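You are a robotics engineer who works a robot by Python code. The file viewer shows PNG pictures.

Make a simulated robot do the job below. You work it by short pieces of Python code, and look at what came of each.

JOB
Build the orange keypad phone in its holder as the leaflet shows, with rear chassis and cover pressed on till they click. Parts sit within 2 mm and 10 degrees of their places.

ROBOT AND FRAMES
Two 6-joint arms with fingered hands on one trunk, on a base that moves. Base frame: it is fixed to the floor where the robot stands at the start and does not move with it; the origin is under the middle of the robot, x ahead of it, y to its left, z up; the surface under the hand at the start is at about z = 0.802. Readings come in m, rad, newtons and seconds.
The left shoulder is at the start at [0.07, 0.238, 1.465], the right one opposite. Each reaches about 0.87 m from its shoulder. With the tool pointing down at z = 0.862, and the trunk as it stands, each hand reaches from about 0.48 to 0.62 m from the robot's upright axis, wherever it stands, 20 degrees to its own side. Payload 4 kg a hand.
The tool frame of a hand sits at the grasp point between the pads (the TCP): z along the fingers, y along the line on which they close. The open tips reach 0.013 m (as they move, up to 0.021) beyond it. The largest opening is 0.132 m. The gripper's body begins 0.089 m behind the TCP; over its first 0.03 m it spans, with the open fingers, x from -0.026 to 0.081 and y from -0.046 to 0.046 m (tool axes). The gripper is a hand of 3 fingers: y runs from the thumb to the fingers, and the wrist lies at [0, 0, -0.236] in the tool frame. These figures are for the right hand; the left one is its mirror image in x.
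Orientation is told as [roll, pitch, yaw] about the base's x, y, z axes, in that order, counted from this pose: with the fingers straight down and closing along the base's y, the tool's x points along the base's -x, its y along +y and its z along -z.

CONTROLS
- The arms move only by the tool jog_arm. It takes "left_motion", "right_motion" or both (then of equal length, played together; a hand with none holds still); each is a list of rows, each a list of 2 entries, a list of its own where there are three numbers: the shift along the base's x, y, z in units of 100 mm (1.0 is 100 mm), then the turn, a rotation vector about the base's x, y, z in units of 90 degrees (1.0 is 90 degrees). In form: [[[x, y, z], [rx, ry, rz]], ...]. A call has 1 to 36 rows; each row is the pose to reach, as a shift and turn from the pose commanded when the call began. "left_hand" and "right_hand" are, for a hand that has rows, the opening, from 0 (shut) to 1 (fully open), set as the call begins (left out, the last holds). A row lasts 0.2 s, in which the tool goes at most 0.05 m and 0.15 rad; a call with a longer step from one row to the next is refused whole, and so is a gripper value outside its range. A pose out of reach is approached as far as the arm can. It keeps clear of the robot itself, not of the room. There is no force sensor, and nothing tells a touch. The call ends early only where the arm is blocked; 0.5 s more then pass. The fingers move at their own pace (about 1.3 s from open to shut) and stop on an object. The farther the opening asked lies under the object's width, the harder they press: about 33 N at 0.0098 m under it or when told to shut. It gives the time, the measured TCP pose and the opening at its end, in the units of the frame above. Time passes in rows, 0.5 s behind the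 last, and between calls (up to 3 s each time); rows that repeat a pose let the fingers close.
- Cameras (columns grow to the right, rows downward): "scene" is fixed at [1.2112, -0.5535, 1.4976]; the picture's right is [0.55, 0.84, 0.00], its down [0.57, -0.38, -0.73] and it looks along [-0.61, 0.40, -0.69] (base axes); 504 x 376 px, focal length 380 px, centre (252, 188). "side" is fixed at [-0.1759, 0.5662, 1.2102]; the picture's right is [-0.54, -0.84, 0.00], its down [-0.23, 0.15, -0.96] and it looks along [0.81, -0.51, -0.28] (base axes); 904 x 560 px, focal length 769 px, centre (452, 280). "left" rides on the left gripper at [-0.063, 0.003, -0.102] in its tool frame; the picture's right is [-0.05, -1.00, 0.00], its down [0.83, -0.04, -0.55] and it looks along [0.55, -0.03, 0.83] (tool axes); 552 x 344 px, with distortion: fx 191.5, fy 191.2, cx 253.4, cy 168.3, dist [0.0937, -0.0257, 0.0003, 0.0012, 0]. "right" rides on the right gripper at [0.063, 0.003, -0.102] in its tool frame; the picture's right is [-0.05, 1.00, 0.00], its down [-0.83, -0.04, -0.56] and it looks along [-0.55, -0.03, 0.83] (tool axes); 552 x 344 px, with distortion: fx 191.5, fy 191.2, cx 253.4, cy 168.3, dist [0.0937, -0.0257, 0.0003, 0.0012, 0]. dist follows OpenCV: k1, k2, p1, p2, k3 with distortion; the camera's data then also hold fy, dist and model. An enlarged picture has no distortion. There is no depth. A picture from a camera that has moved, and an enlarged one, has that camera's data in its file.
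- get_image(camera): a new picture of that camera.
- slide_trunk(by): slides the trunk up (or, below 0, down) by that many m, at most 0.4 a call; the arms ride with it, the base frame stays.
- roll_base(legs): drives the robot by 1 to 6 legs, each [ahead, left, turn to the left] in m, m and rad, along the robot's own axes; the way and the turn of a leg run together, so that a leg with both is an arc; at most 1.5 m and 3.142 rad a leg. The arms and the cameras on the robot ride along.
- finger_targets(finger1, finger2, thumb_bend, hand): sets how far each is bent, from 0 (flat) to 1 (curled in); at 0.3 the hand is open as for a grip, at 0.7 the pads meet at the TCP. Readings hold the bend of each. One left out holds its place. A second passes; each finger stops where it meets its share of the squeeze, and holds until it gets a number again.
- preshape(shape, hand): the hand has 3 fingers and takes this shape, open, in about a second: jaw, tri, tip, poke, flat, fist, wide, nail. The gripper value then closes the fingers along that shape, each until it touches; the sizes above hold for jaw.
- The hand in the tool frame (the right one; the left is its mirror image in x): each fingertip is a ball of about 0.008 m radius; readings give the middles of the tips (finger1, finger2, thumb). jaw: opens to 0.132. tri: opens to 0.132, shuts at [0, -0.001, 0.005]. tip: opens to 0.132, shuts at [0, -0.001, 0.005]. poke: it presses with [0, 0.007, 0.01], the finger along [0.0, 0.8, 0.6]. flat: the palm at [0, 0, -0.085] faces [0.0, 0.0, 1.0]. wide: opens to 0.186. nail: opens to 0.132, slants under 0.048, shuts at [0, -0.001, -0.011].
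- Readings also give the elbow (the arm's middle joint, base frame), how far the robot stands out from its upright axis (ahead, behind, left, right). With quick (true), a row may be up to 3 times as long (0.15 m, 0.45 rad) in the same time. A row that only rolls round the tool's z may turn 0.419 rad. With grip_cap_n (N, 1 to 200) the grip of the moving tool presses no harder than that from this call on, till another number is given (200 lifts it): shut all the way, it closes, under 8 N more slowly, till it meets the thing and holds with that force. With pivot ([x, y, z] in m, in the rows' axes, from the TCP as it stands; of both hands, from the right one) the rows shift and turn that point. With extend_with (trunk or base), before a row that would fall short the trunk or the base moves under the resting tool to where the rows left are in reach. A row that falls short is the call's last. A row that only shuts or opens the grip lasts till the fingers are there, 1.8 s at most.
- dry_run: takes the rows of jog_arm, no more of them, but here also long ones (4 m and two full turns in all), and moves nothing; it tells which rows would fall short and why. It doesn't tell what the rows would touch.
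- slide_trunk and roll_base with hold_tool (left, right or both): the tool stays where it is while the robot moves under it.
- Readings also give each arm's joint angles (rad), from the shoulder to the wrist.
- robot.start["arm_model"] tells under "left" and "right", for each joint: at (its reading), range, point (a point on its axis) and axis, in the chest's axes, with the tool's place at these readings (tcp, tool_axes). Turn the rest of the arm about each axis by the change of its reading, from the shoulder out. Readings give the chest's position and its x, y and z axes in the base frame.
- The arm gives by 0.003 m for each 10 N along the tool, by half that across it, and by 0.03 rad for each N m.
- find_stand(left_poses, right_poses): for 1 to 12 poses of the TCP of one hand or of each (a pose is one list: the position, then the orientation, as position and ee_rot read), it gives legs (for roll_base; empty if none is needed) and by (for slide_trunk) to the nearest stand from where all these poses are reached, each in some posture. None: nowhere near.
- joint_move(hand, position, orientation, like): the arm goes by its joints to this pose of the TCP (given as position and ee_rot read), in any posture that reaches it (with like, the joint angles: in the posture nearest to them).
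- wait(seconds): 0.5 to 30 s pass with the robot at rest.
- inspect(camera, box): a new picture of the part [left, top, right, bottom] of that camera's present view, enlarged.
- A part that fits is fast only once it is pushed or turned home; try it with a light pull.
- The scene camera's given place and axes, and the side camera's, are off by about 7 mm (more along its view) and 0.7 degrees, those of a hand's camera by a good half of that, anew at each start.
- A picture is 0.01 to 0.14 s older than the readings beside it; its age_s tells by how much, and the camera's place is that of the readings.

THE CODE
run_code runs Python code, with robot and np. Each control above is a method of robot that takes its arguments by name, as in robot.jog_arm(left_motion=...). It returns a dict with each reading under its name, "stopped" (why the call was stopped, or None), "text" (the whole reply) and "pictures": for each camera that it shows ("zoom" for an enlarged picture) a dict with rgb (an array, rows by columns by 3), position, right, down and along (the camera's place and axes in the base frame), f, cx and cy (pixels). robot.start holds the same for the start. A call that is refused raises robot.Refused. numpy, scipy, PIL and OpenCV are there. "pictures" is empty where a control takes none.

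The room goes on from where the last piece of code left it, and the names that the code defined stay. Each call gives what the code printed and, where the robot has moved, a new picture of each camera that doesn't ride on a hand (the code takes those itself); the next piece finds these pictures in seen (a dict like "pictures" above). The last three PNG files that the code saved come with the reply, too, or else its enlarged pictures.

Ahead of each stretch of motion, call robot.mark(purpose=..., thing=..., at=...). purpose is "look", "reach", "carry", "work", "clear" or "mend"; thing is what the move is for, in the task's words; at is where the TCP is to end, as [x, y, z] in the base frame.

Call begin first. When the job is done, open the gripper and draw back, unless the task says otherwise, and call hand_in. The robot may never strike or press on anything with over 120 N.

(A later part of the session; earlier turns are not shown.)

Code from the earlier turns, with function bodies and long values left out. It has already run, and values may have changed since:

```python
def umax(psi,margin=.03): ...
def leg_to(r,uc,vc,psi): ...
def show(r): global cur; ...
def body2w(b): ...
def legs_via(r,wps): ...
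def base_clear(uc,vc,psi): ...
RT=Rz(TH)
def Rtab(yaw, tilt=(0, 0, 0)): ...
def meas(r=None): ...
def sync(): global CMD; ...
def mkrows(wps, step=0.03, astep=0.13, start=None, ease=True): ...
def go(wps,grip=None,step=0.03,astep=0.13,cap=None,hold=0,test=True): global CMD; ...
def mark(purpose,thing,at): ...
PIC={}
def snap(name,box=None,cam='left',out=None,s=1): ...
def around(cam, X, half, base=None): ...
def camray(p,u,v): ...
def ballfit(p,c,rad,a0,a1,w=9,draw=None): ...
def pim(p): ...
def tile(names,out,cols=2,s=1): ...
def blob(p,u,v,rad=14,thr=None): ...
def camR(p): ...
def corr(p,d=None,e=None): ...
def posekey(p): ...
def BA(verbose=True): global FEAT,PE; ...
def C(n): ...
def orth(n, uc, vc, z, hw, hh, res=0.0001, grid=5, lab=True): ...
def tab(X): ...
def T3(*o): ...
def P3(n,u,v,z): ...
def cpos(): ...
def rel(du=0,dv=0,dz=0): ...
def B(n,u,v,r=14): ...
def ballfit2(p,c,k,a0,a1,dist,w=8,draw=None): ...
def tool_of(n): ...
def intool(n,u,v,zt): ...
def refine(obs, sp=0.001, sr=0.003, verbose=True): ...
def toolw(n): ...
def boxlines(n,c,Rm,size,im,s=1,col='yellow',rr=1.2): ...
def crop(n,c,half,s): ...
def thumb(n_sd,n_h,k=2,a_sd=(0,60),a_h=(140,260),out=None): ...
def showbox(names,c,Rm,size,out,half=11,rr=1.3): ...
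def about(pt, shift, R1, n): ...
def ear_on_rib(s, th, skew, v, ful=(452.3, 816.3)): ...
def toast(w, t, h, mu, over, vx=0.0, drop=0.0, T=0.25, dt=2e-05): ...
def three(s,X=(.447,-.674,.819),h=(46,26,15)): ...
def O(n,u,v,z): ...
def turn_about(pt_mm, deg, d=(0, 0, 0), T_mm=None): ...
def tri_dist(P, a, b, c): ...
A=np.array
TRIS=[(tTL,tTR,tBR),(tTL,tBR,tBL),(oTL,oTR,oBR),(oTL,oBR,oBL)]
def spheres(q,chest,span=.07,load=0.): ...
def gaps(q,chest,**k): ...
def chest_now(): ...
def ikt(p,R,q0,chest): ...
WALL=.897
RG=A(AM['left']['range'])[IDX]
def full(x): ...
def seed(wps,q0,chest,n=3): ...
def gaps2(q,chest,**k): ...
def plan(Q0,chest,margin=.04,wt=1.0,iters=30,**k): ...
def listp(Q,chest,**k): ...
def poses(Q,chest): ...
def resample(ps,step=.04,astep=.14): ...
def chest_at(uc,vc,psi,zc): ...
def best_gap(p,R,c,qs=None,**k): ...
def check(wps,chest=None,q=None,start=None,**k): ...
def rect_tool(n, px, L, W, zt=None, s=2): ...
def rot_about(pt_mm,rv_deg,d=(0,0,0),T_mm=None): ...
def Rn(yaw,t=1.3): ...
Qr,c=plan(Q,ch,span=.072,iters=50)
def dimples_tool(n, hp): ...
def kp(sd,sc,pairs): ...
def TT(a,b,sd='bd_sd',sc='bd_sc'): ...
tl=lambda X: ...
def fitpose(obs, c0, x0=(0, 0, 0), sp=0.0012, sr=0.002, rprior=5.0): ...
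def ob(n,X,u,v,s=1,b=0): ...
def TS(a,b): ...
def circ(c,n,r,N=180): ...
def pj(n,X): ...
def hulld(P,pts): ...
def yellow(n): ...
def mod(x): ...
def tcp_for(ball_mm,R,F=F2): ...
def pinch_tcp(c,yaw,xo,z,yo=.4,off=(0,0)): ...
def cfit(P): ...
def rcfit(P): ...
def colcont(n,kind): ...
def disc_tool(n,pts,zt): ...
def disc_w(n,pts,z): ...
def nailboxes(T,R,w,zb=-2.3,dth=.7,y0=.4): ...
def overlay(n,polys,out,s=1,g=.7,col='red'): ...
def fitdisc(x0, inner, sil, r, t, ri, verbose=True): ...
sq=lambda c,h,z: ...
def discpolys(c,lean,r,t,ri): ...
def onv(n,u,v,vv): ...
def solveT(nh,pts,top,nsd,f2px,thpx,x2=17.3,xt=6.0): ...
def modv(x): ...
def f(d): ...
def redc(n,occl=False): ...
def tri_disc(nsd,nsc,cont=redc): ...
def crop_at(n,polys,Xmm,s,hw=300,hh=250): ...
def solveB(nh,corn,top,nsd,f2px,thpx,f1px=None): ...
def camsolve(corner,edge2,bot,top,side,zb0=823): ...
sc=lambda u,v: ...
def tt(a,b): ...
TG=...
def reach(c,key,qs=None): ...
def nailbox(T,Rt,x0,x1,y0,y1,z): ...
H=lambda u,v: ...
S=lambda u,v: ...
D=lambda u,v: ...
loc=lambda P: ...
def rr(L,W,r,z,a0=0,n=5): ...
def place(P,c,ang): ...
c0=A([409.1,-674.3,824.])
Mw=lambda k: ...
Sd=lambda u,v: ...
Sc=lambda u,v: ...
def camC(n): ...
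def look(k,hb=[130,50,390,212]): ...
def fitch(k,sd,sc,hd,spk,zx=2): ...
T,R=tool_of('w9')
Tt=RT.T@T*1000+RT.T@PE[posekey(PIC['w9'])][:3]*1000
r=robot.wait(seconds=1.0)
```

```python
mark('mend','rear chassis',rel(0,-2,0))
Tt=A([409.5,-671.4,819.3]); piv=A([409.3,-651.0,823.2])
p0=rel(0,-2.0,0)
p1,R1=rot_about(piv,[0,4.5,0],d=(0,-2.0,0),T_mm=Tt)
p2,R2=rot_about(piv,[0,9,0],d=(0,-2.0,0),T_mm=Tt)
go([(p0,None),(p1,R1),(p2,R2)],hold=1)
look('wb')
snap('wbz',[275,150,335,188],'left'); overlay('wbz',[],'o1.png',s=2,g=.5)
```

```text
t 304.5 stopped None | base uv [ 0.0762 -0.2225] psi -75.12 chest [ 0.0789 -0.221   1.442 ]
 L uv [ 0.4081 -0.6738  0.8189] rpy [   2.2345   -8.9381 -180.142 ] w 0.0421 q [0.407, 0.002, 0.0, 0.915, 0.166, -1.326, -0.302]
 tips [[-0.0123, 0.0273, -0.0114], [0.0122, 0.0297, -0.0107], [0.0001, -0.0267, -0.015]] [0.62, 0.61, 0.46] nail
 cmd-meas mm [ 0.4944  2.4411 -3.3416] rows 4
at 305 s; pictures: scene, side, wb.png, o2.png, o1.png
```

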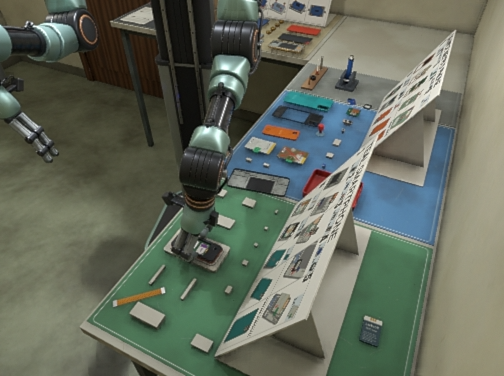

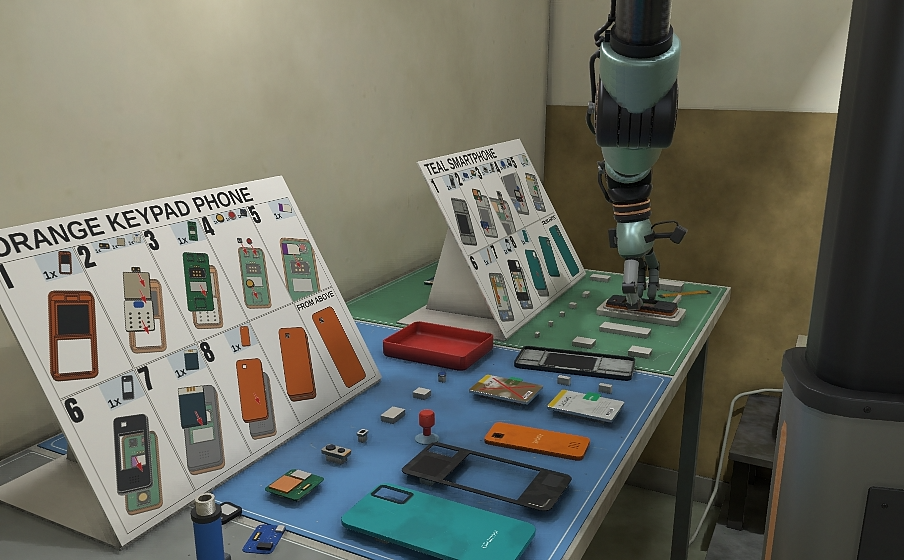

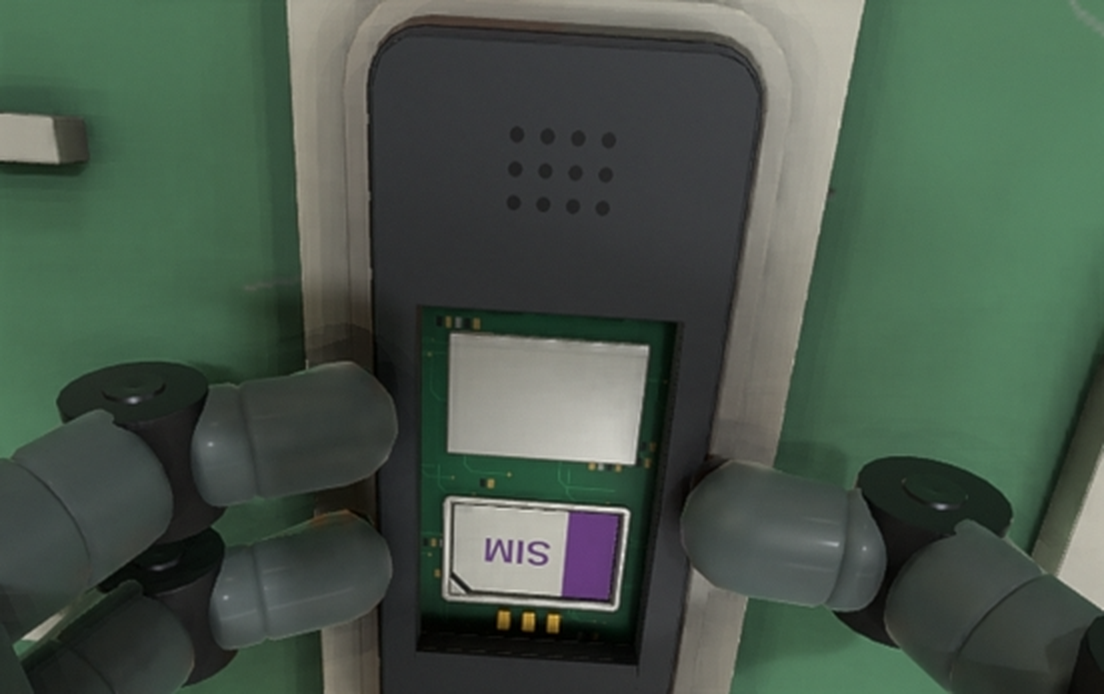

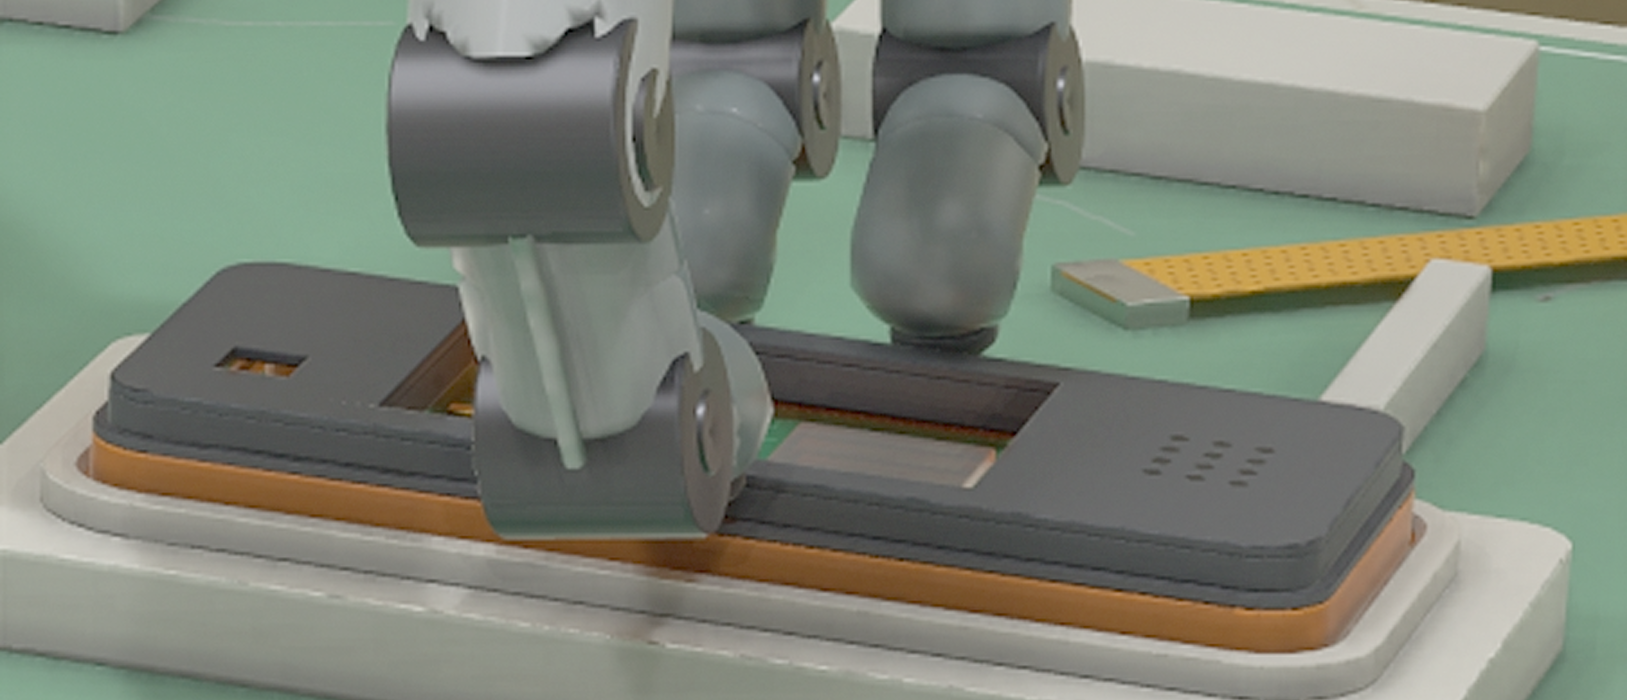

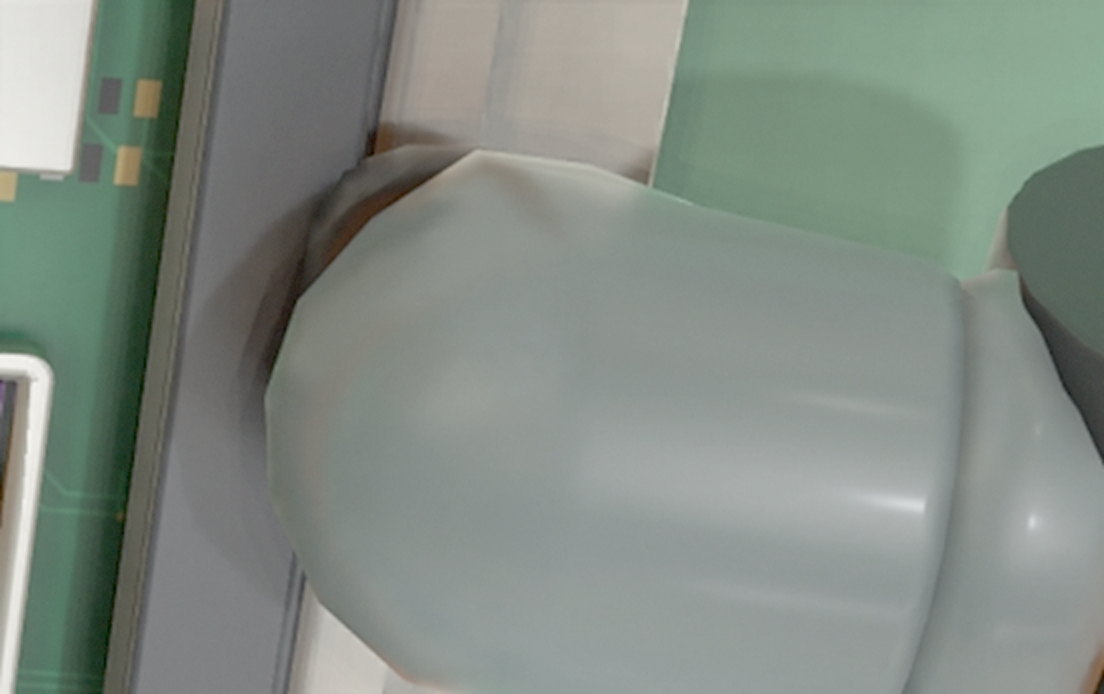

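```python
snap('wbscz',around('scene',[.409,-.650,.826],12),'scene'); overlay('wbscz',[],'o2.png',s=2,g=.5)
snap('wbsdz',around('side',[.405,-.650,.826],14),'side'); overlay('wbsdz',[],'o3.png',s=1,g=.5)
F=fitch('wb',dict(pp=(379,406),mm=(1060,383),mp=(974,487)),{},dict(mm=(416,305),mp=(685,322),pp=(637,665),pm=(415,651)),[(517,134),(609,140)],0)
print('thumb cap',T3(('wbsd',709/1.8,632/1.8),('wb',935/2,492/2)))
T,R=tool_of('wb'); Tt=RT.T@T*1000+RT.T@PE[posekey(PIC['wb'])][:3]*1000; print('tool',Tt,cpos()*1000)
for z in (.831,.832,.833,.834): print(z,P3('wbz',(265+272)/2,425/2,z))
```

```text
centre [ 408.86 -674.51  824.15] rot deg [-0.4   0.15 -0.36] res 1.3 0.52
lip bottoms [array([ 459. , -653.2,  817.2]), array([ 359. , -652.5,  817.4]), array([ 458.7, -696.6,  817.5]), array([ 358.7, -695.9,  817.7])]
thumb cap (array([ 401.82, -625.54,  835.67]), array([0.03, 0.03]))
tool [ 408.9128 -673.345   818.6697] [ 408.6424 -671.3546  815.5584]
0.831 [ 410.06 -646.66  831.  ]
0.832 [ 409.59 -646.94  832.  ]
0.833 [ 409.12 -647.22  833.  ]
0.834 [ 408.64 -647.5   834.  ]
at 305 s; pictures: o2.png, o3.png
```

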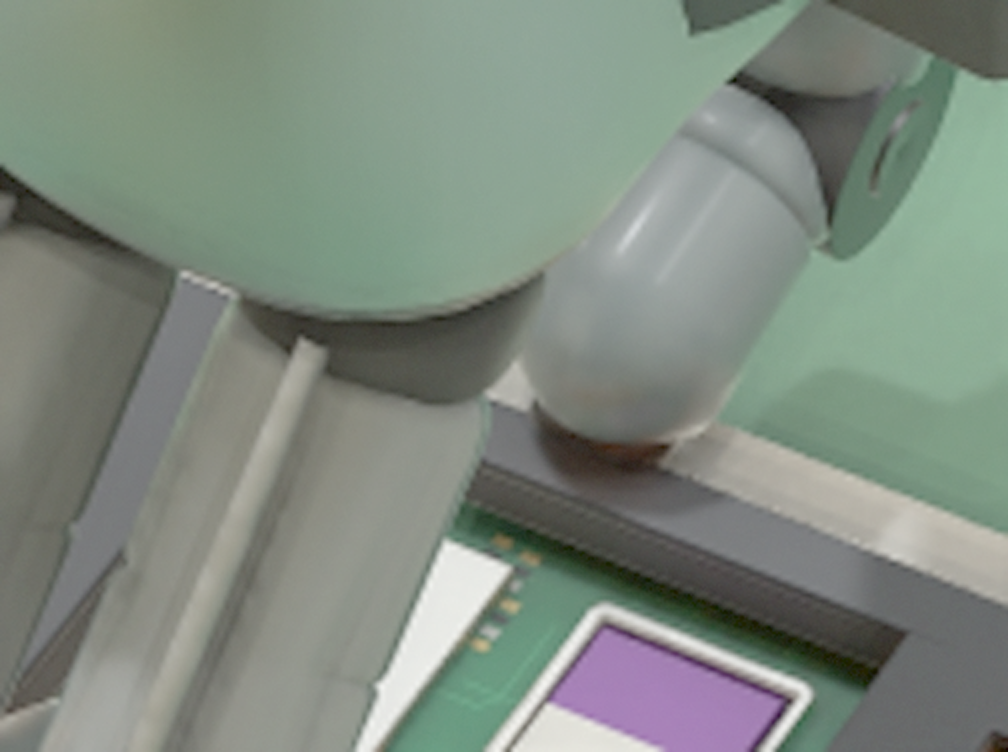

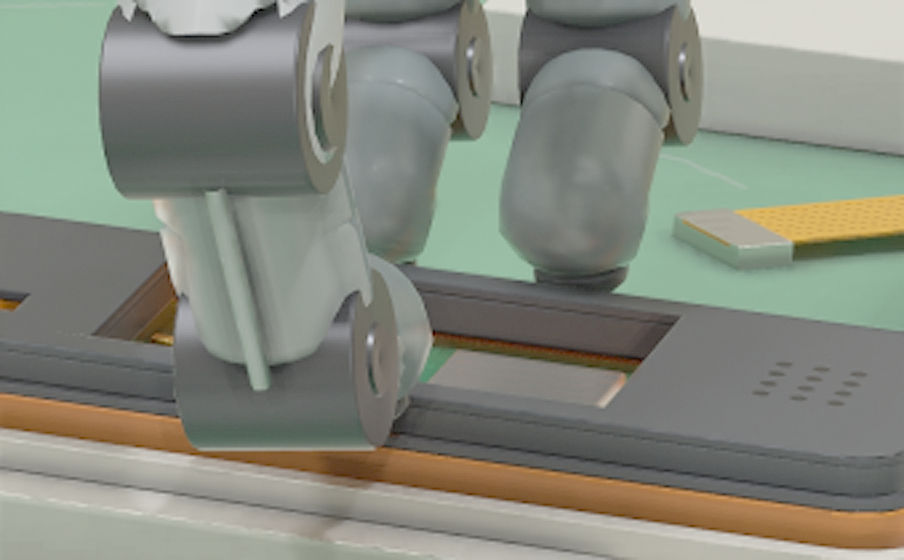

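```python
Tt=A([409.0,-673.0,818.9]); piv=A([409.3,-651.5,823.2])
p1,R1=rot_about(piv,[0,4.5,0],d=(0,-.5,0),T_mm=Tt)
p2,R2=rot_about(piv,[0,9,0],d=(0,-.5,0),T_mm=Tt)
go([(p1,R1),(p2,R2)],grip=.34,hold=1)
look('wc')
snap('wcz',[275,150,335,188],'left'); overlay('wcz',[],'o1.png',s=2,g=.5)
```

```text
t 305.6 stopped None | base uv [ 0.0762 -0.2225] psi -75.12 chest [ 0.0791 -0.2215  1.4419]
 L uv [ 0.4076 -0.6739  0.8184] rpy [   2.4064  -18.0482 -179.9701] w 0.0435 q [0.468, 0.063, 0.0, 0.787, 0.379, -1.323, -0.391]
 tips [[-0.0118, 0.0293, -0.0115], [0.0122, 0.0317, -0.0118], [-0.0002, -0.0279, -0.015]] [0.61, 0.6, 0.43] nail
 cmd-meas mm [ 0.3733  2.0818 -2.7418] rows 3
at 306 s; pictures: scene, side, wc.png, o2.png, o1.png
```

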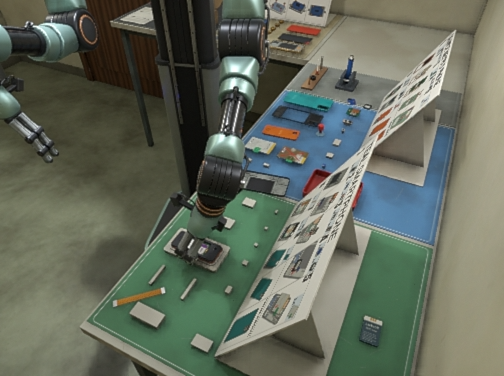

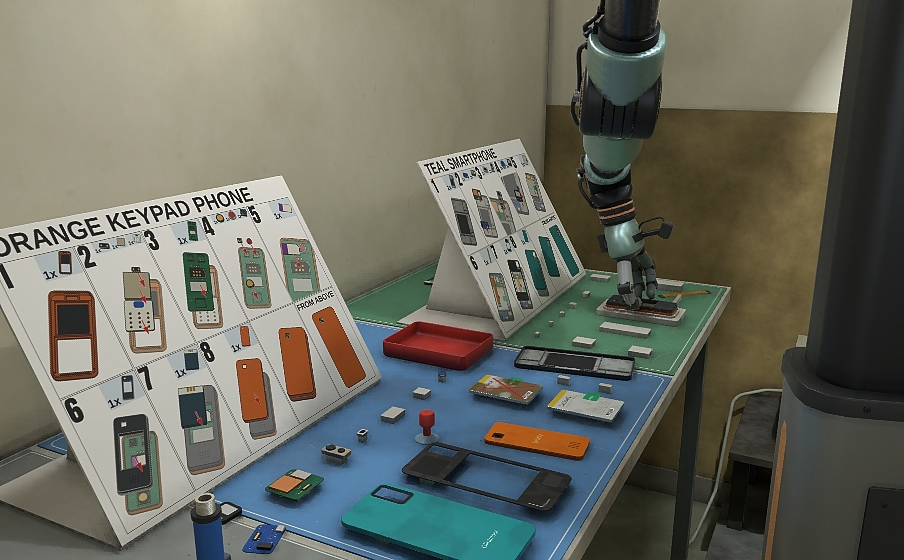

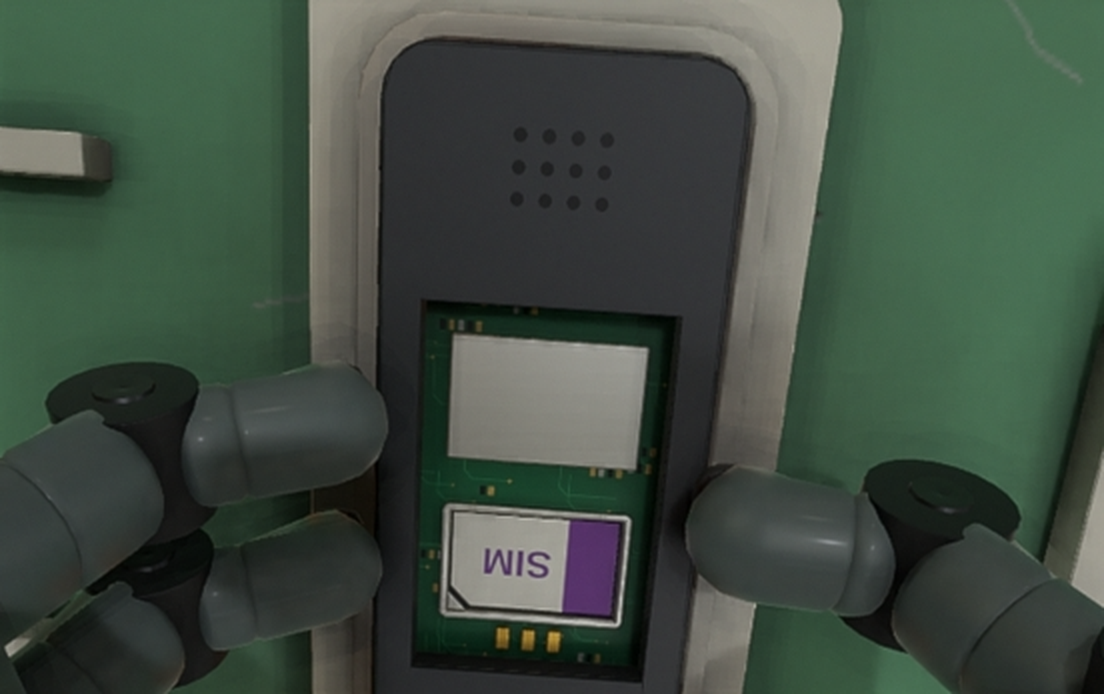

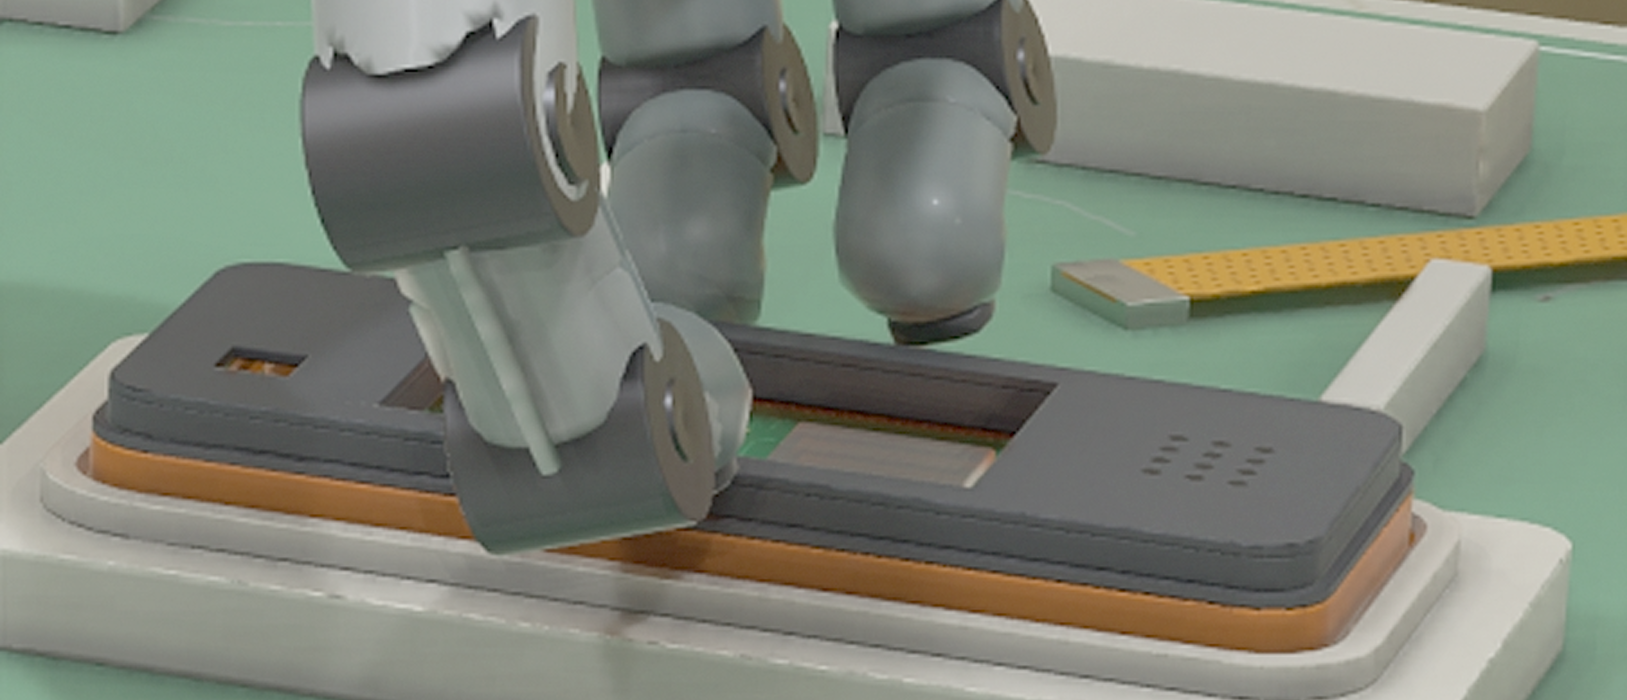

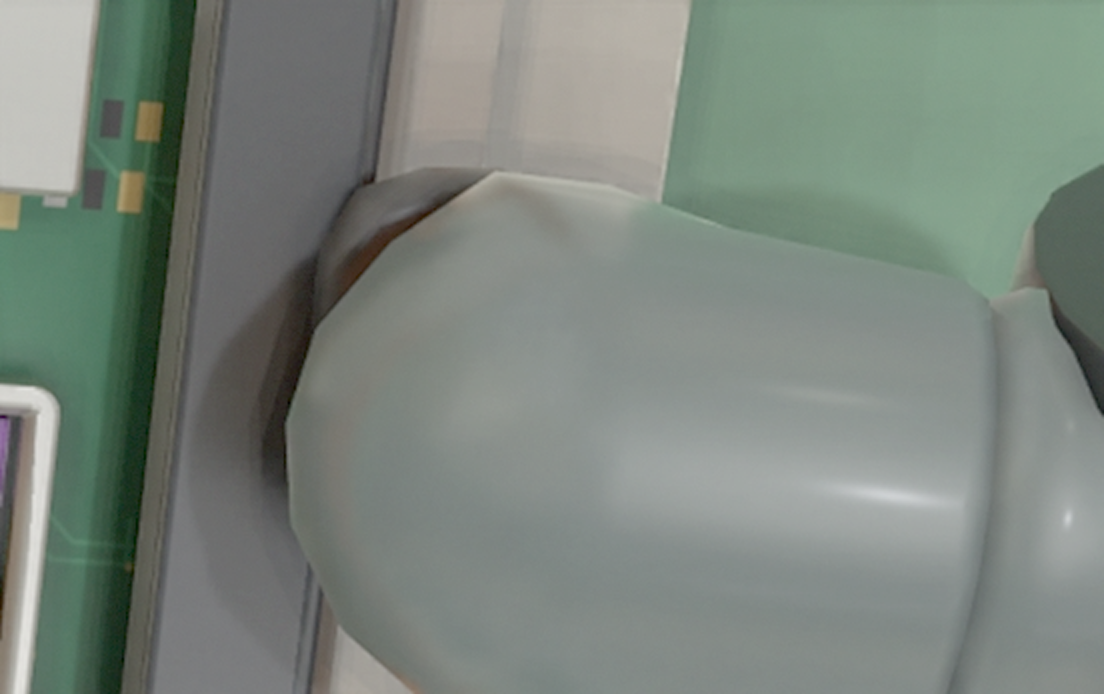

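```python
snap('wcscz',around('scene',[.409,-.650,.826],12),'scene'); overlay('wcscz',[],'o2.png',s=2,g=.5)
snap('wcsdz',around('side',[.405,-.650,.826],9),'side'); overlay('wcsdz',[],'o3.png',s=1,g=.5)
obs=[('wcsd',Mw('pp'),379/1.8,606/1.8),('wcsd',Mw('mm'),1058/1.8,583/1.8),('wcsd',Mw('mp'),973/1.8,687/1.8)]+[('wc',Mw(n),u/2,v/2) for n,(u,v) in dict(mm=(421,298),mp=(682,316),pp=(642,682),pm=(411,667)).items()]+[('wc',c0+[-44.7,-5.45,0],520/2,134/2),('wc',c0+[-44.7,5.45,0],607/2,140/2)]
F=fitpose(obs,c0)
print('thumb cap',T3(('wcsd',673/1.8,621/1.8),('wc',938/2,494/2)))
T,R=tool_of('wc'); Tt=RT.T@T*1000+RT.T@PE[posekey(PIC['wc'])][:3]*1000; print('tool',Tt,cpos()*1000)
print('ball by tips',Tt+RT.T@R@A([-.2,-27.9,-15]))
overlay('wcsc',[],None,s=2.5,g=.55).save('o1.png')
```

```text
centre [ 408.74 -673.4   824.49] rot deg [-0.4   0.04 -0.15] res 1.1 0.45
thumb cap (array([ 404.34, -624.17,  836.55]), array([0.34, 0.34]))
tool [ 408.279  -672.3905  818.4975] [ 407.9734 -671.8546  815.6582]
ball by tips [ 412.3587 -643.9353  831.8057]
at 306 s; pictures: o2.png, o3.png, o1.png
```

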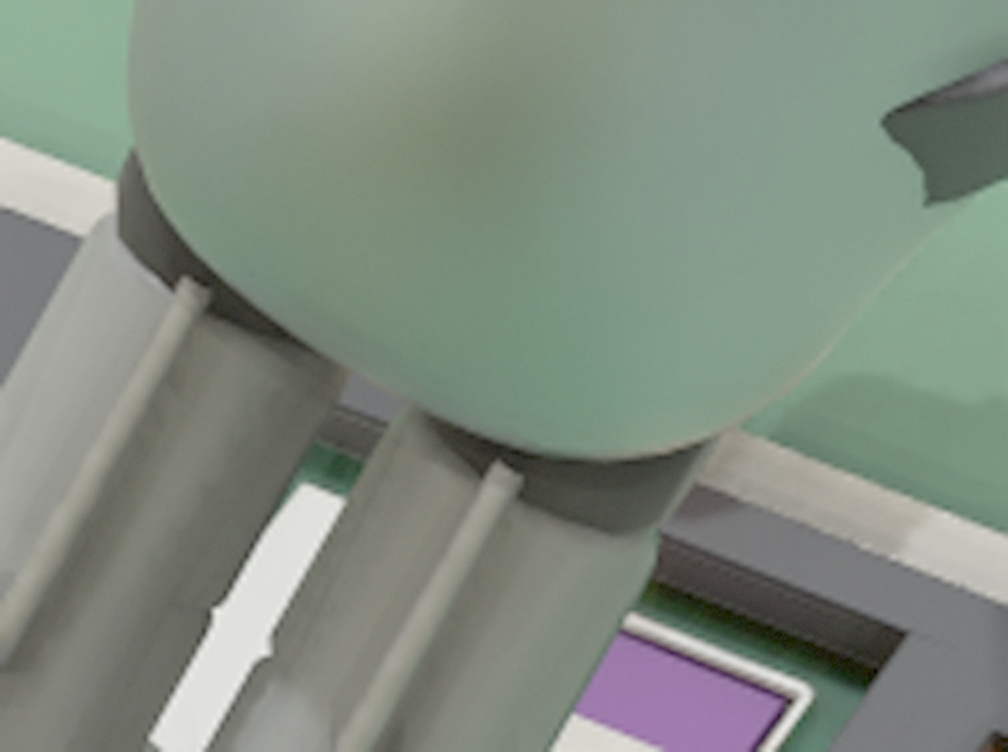

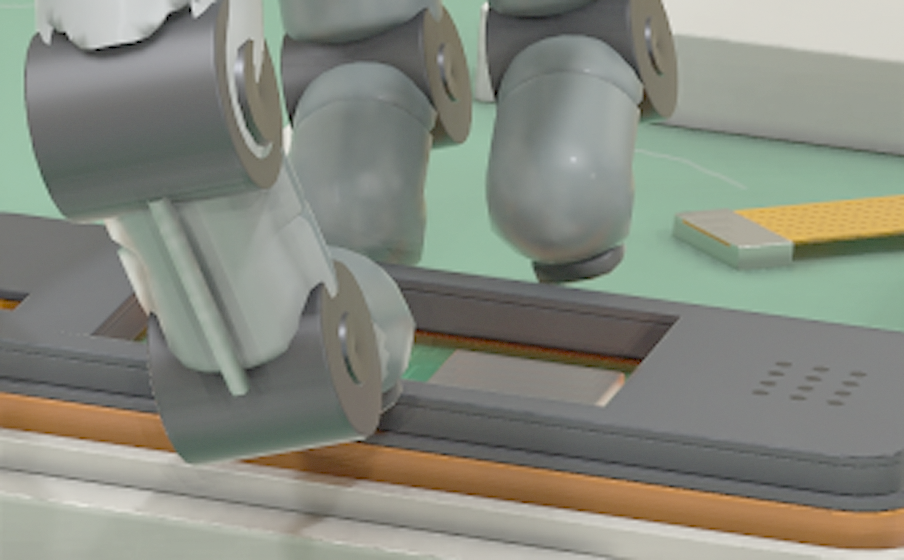

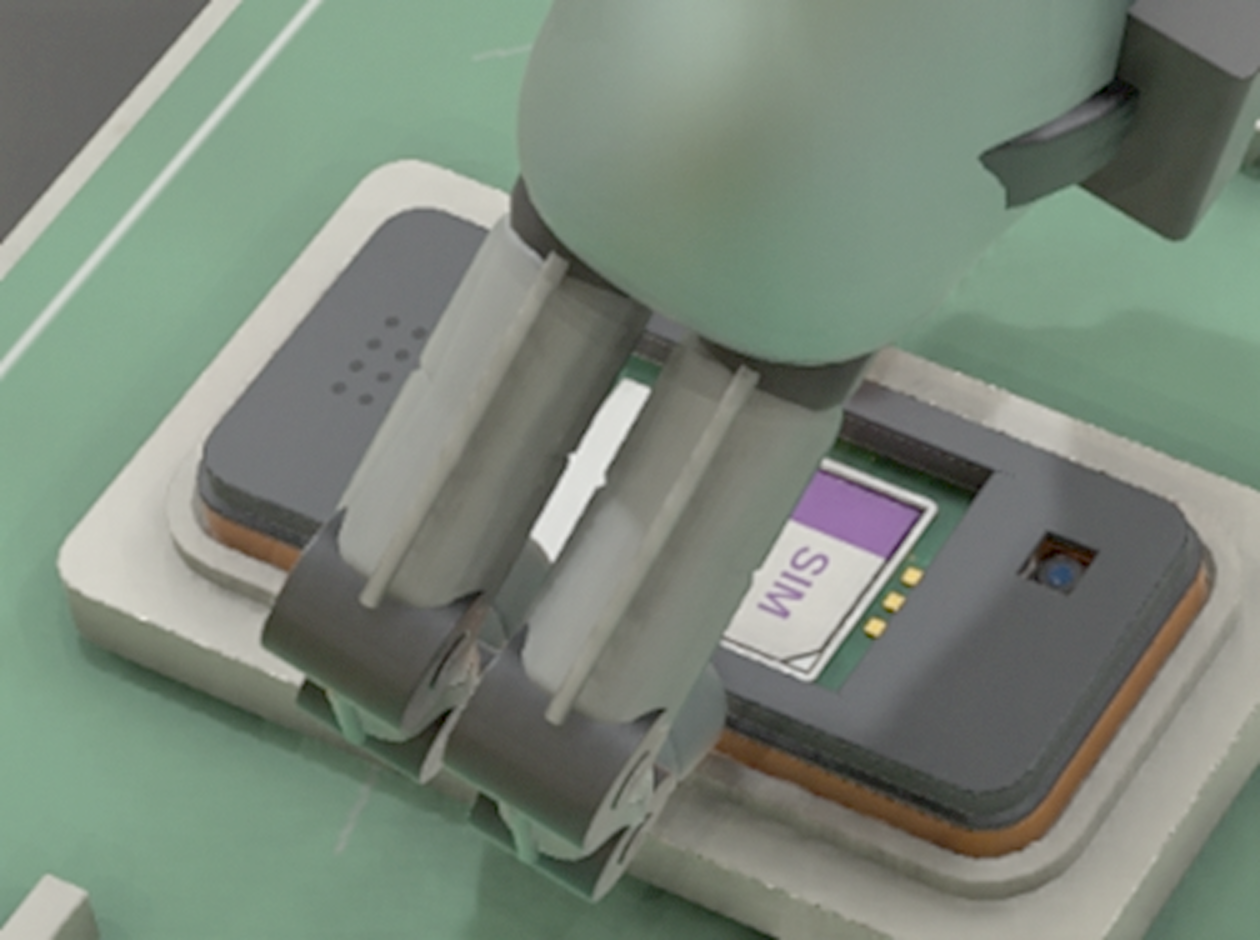

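```python
mark('clear','rear chassis',rel(0,0,7))
go([(rel(0,0,3.5),None),(rel(0,0,7),None)],step=.004,hold=1)
look('wd')
snap('wdz',[275,150,335,188],'left'); overlay('wdz',[],'o1.png',s=2,g=.5)
```

```text
t 306.6 stopped None | base uv [ 0.0762 -0.2225] psi -75.12 chest [ 0.0788 -0.2221  1.442 ]
 L uv [ 0.4068 -0.6727  0.8226] rpy [   2.4637  -17.9336 -180.0274] w 0.0433 q [0.45, 0.063, 0.0, 0.831, 0.379, -1.346, -0.382]
 tips [[-0.0124, 0.0302, -0.011], [0.0113, 0.0301, -0.0113], [-0.0005, -0.0303, -0.0125]] [0.6, 0.6, 0.43] nail
 cmd-meas mm [1.136  0.8175 0.0582] rows 3
at 307 s; pictures: scene, side, wd.png, o2.png, o1.png
```

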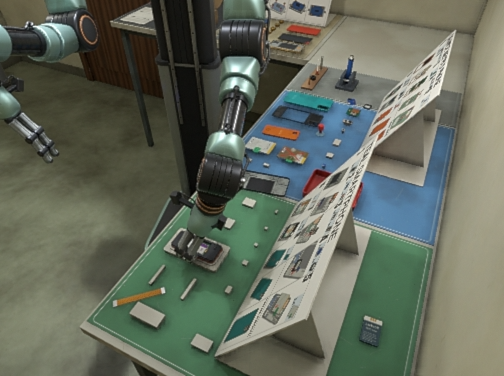

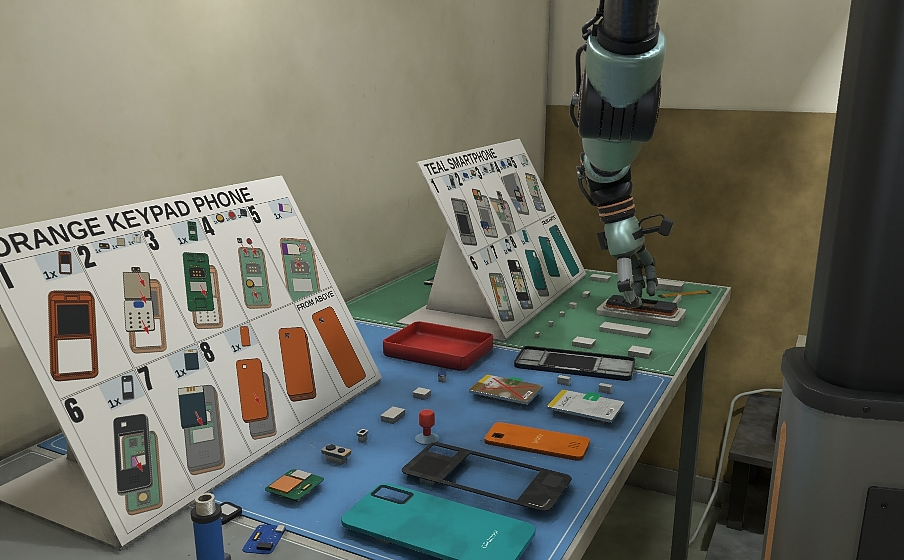

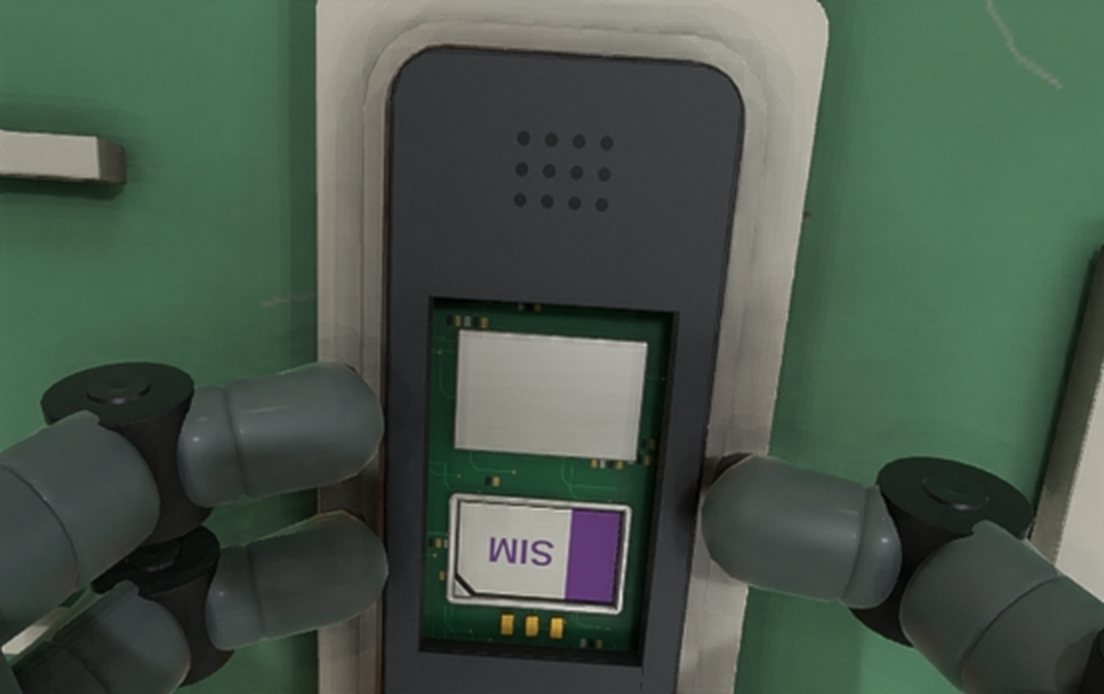

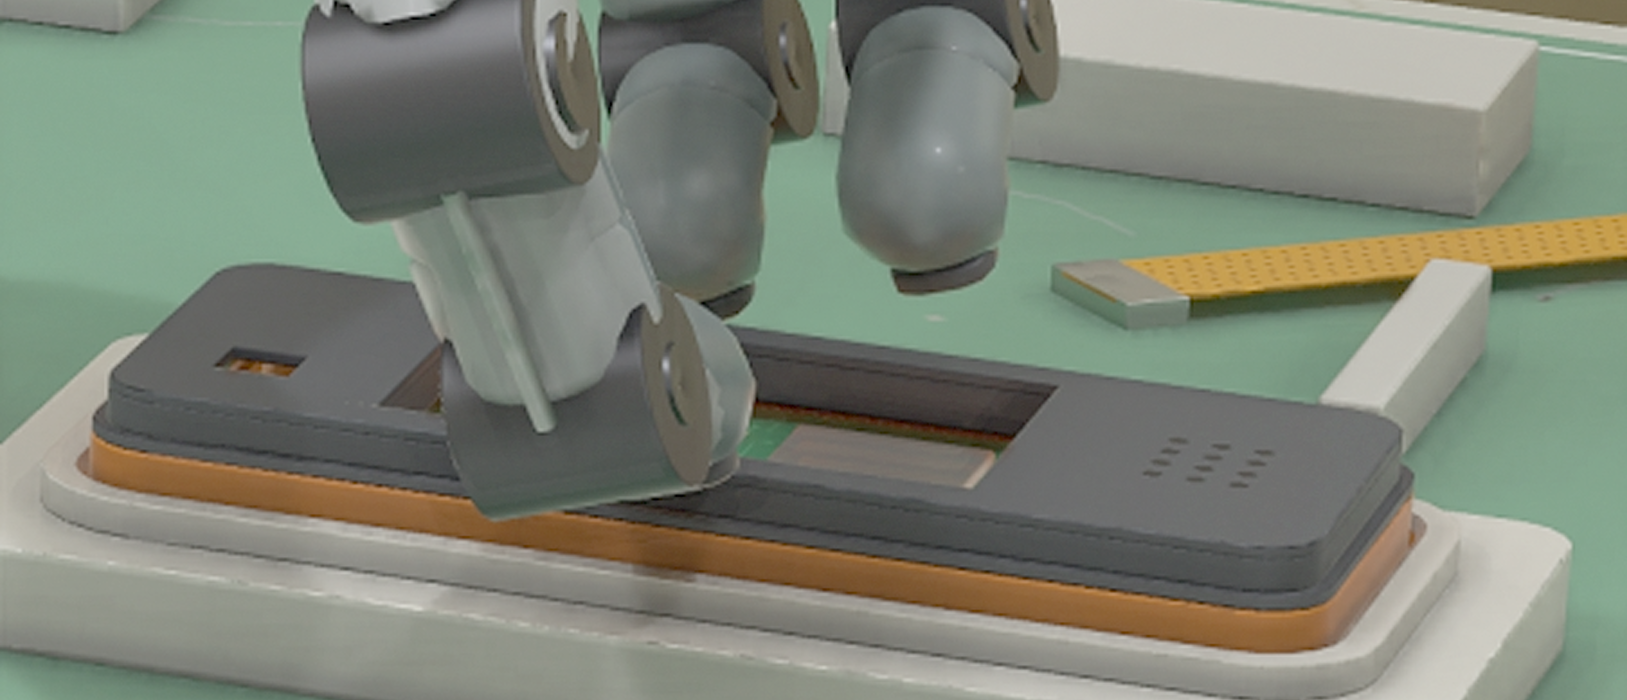

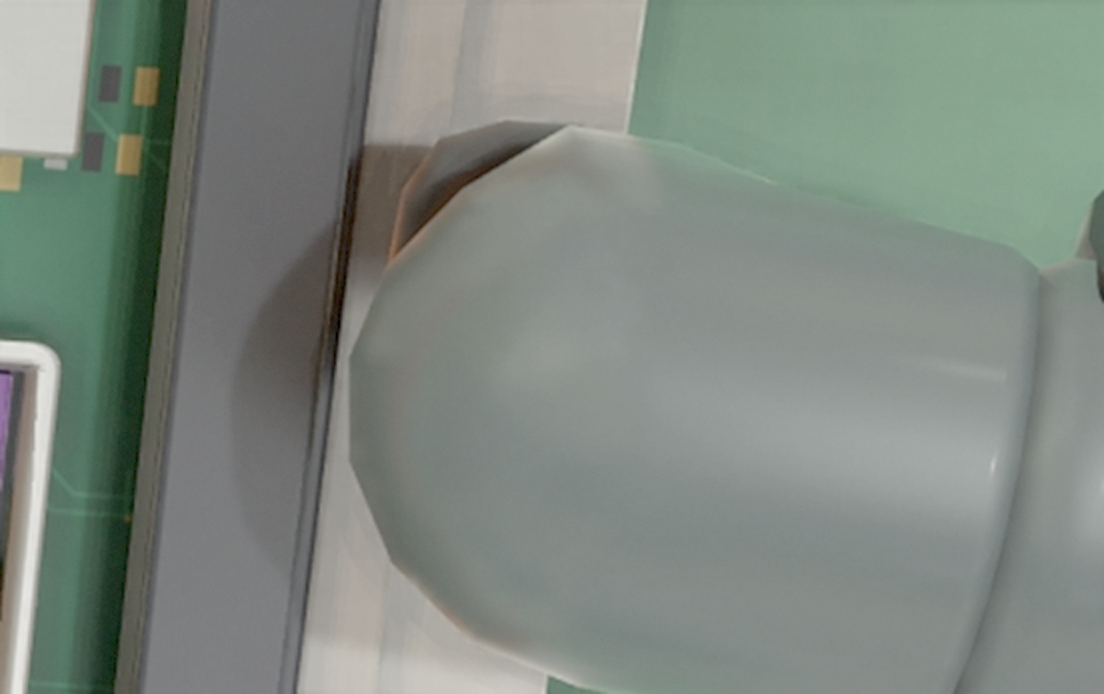

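```python
snap('b_sc',around('scene',[.807,-.695,.806],26),'scene'); overlay('b_sc',[],'o1.png',s=2,g=.6)
snap('b_sc2',[200,220,440,376],'scene','b_sc2.png',2)
print(TG); print(np.round(A(TRIS),3).tolist(),WALL)
chA=chest_at(.1385,-.458,-90,1.4735)
listp(Qr[::2],chA,span=.07)
print(RG)
```

```text
{'sim': ((0.604, -0.2387, 0.798), -181.6), 'simp': ((0.418, -0.674, 0.816), -180), 'ch': ((0.785, -0.317, 0.8), -129), 'hs': ((0.409, -0.674, 0.822), -180), 'hsU': ((0.409, -0.674, 0.88), -180), 'cov': ((0.407, -0.169, 0.808), -180), 'covU': ((0.407, -0.169, 0.87), -180), 'chU': ((0.785, -0.317, 0.86), -129)}
[[[0.713, -0.45, 1.065], [0.716, -0.865, 1.066], [0.565, -0.866, 0.803]], [[0.713, -0.45, 1.065], [0.565, -0.866, 0.803], [0.56, -0.45, 0.803]], [[0.79, 0.2, 1.065], [0.795, -0.225, 1.065], [0.64, -0.225, 0.803]], [[0.79, 0.2, 1.065], [0.64, -0.225, 0.803], [0.635, 0.2, 0.803]], [[0.6, -0.53, 0.803], [0.742, -0.53, 0.803], [0.68, -0.53, 1.0]], [[0.6, -0.785, 0.803], [0.742, -0.785, 0.803], [0.68, -0.785, 1.0]], [[0.68, -0.15, 0.803], [0.822, -0.15, 0.803], [0.76, -0.15, 1.0]], [[0.68, 0.12, 0.803], [0.822, 0.12, 0.803], [0.76, 0.12, 1.0]]] 0.897
[ 0.393 -0.677  0.849] tilt [ 0. -0.] yaw -90 q [-0.57  0.06  1.9   0.05 -1.33  1.59] leaf 0.117(34) wall 0.422 low 0.026
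[ 0.439 -0.703  0.885] tilt [0. 1.] yaw -108 q [-0.51  0.27  1.97  0.23 -1.47  1.37] leaf 0.096(34) wall 0.376 low 0.062
[ 0.484 -0.726  0.925] tilt [2. 3.] yaw -125 q [-0.44  0.47  2.    0.4  -1.59  1.14] leaf 0.084(34) wall 0.318 low 0.101
[ 0.53  -0.747  0.968] tilt [5. 6.] yaw -142 q [-0.37  0.67  2.01  0.57 -1.69  0.92] leaf 0.077(34) wall 0.265 low 0.142
[ 0.576 -0.765  1.012] tilt [8. 9.] yaw -157 q [-0.29  0.85  1.99  0.72 -1.76  0.7 ] leaf 0.069(37) wall 0.222 low 0.184
[ 0.621 -0.779  1.055] tilt [11. 12.] yaw -169 q [-0.21  1.02  1.94  0.86 -1.81  0.48] leaf 0.055(37) wall 0.192 low 0.224
[ 0.667 -0.788  1.092] tilt [12. 14.] yaw -178 q [-0.15  1.15  1.85  0.98 -1.83  0.25] leaf 0.038(37) wall 0.172 low 0.259
[ 0.713 -0.79   1.114] tilt [11. 16.] yaw -184 q [-0.12  1.25  1.71  1.08 -1.81  0.02] leaf 0.038(31) wall 0.153 low 0.279
[ 0.757 -0.784  1.111] tilt [ 8. 17.] yaw -189 q [-0.13  1.29  1.54  1.14 -1.74 -0.21] leaf 0.038(31) wall 0.114 low 0.277
[ 0.792 -0.769  1.085] tilt [ 5. 16.] yaw -196 q [-0.17  1.3   1.39  1.19 -1.62 -0.45] leaf 0.043(28) wall 0.073 low 0.253
[ 0.815 -0.75   1.045] tilt [ 3. 14.] yaw -206 q [-0.25  1.28  1.27  1.24 -1.47 -0.72] leaf 0.042(28) wall 0.043 low 0.214
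[ 0.821 -0.727  0.994] tilt [ 2. 10.] yaw -217 q [-0.35  1.24  1.2   1.29 -1.29 -0.99] leaf 0.038(25) wall 0.023 low 0.165
[ 0.817 -0.701  0.932] tilt [0. 4.] yaw -225 q [-0.44  1.15  1.13  1.34 -1.06 -1.25] leaf 0.034(25) wall 0.018 low 0.107
[[-1.1519  2.9671]
 [-0.4014  1.42  ]
 [ 0.0349  2.5133]
 [-2.8623  2.8623]
 [-2.0071  2.0071]
 [-3.002   3.002 ]]
at 307 s; pictures: o1.png, b_sc2.png
```

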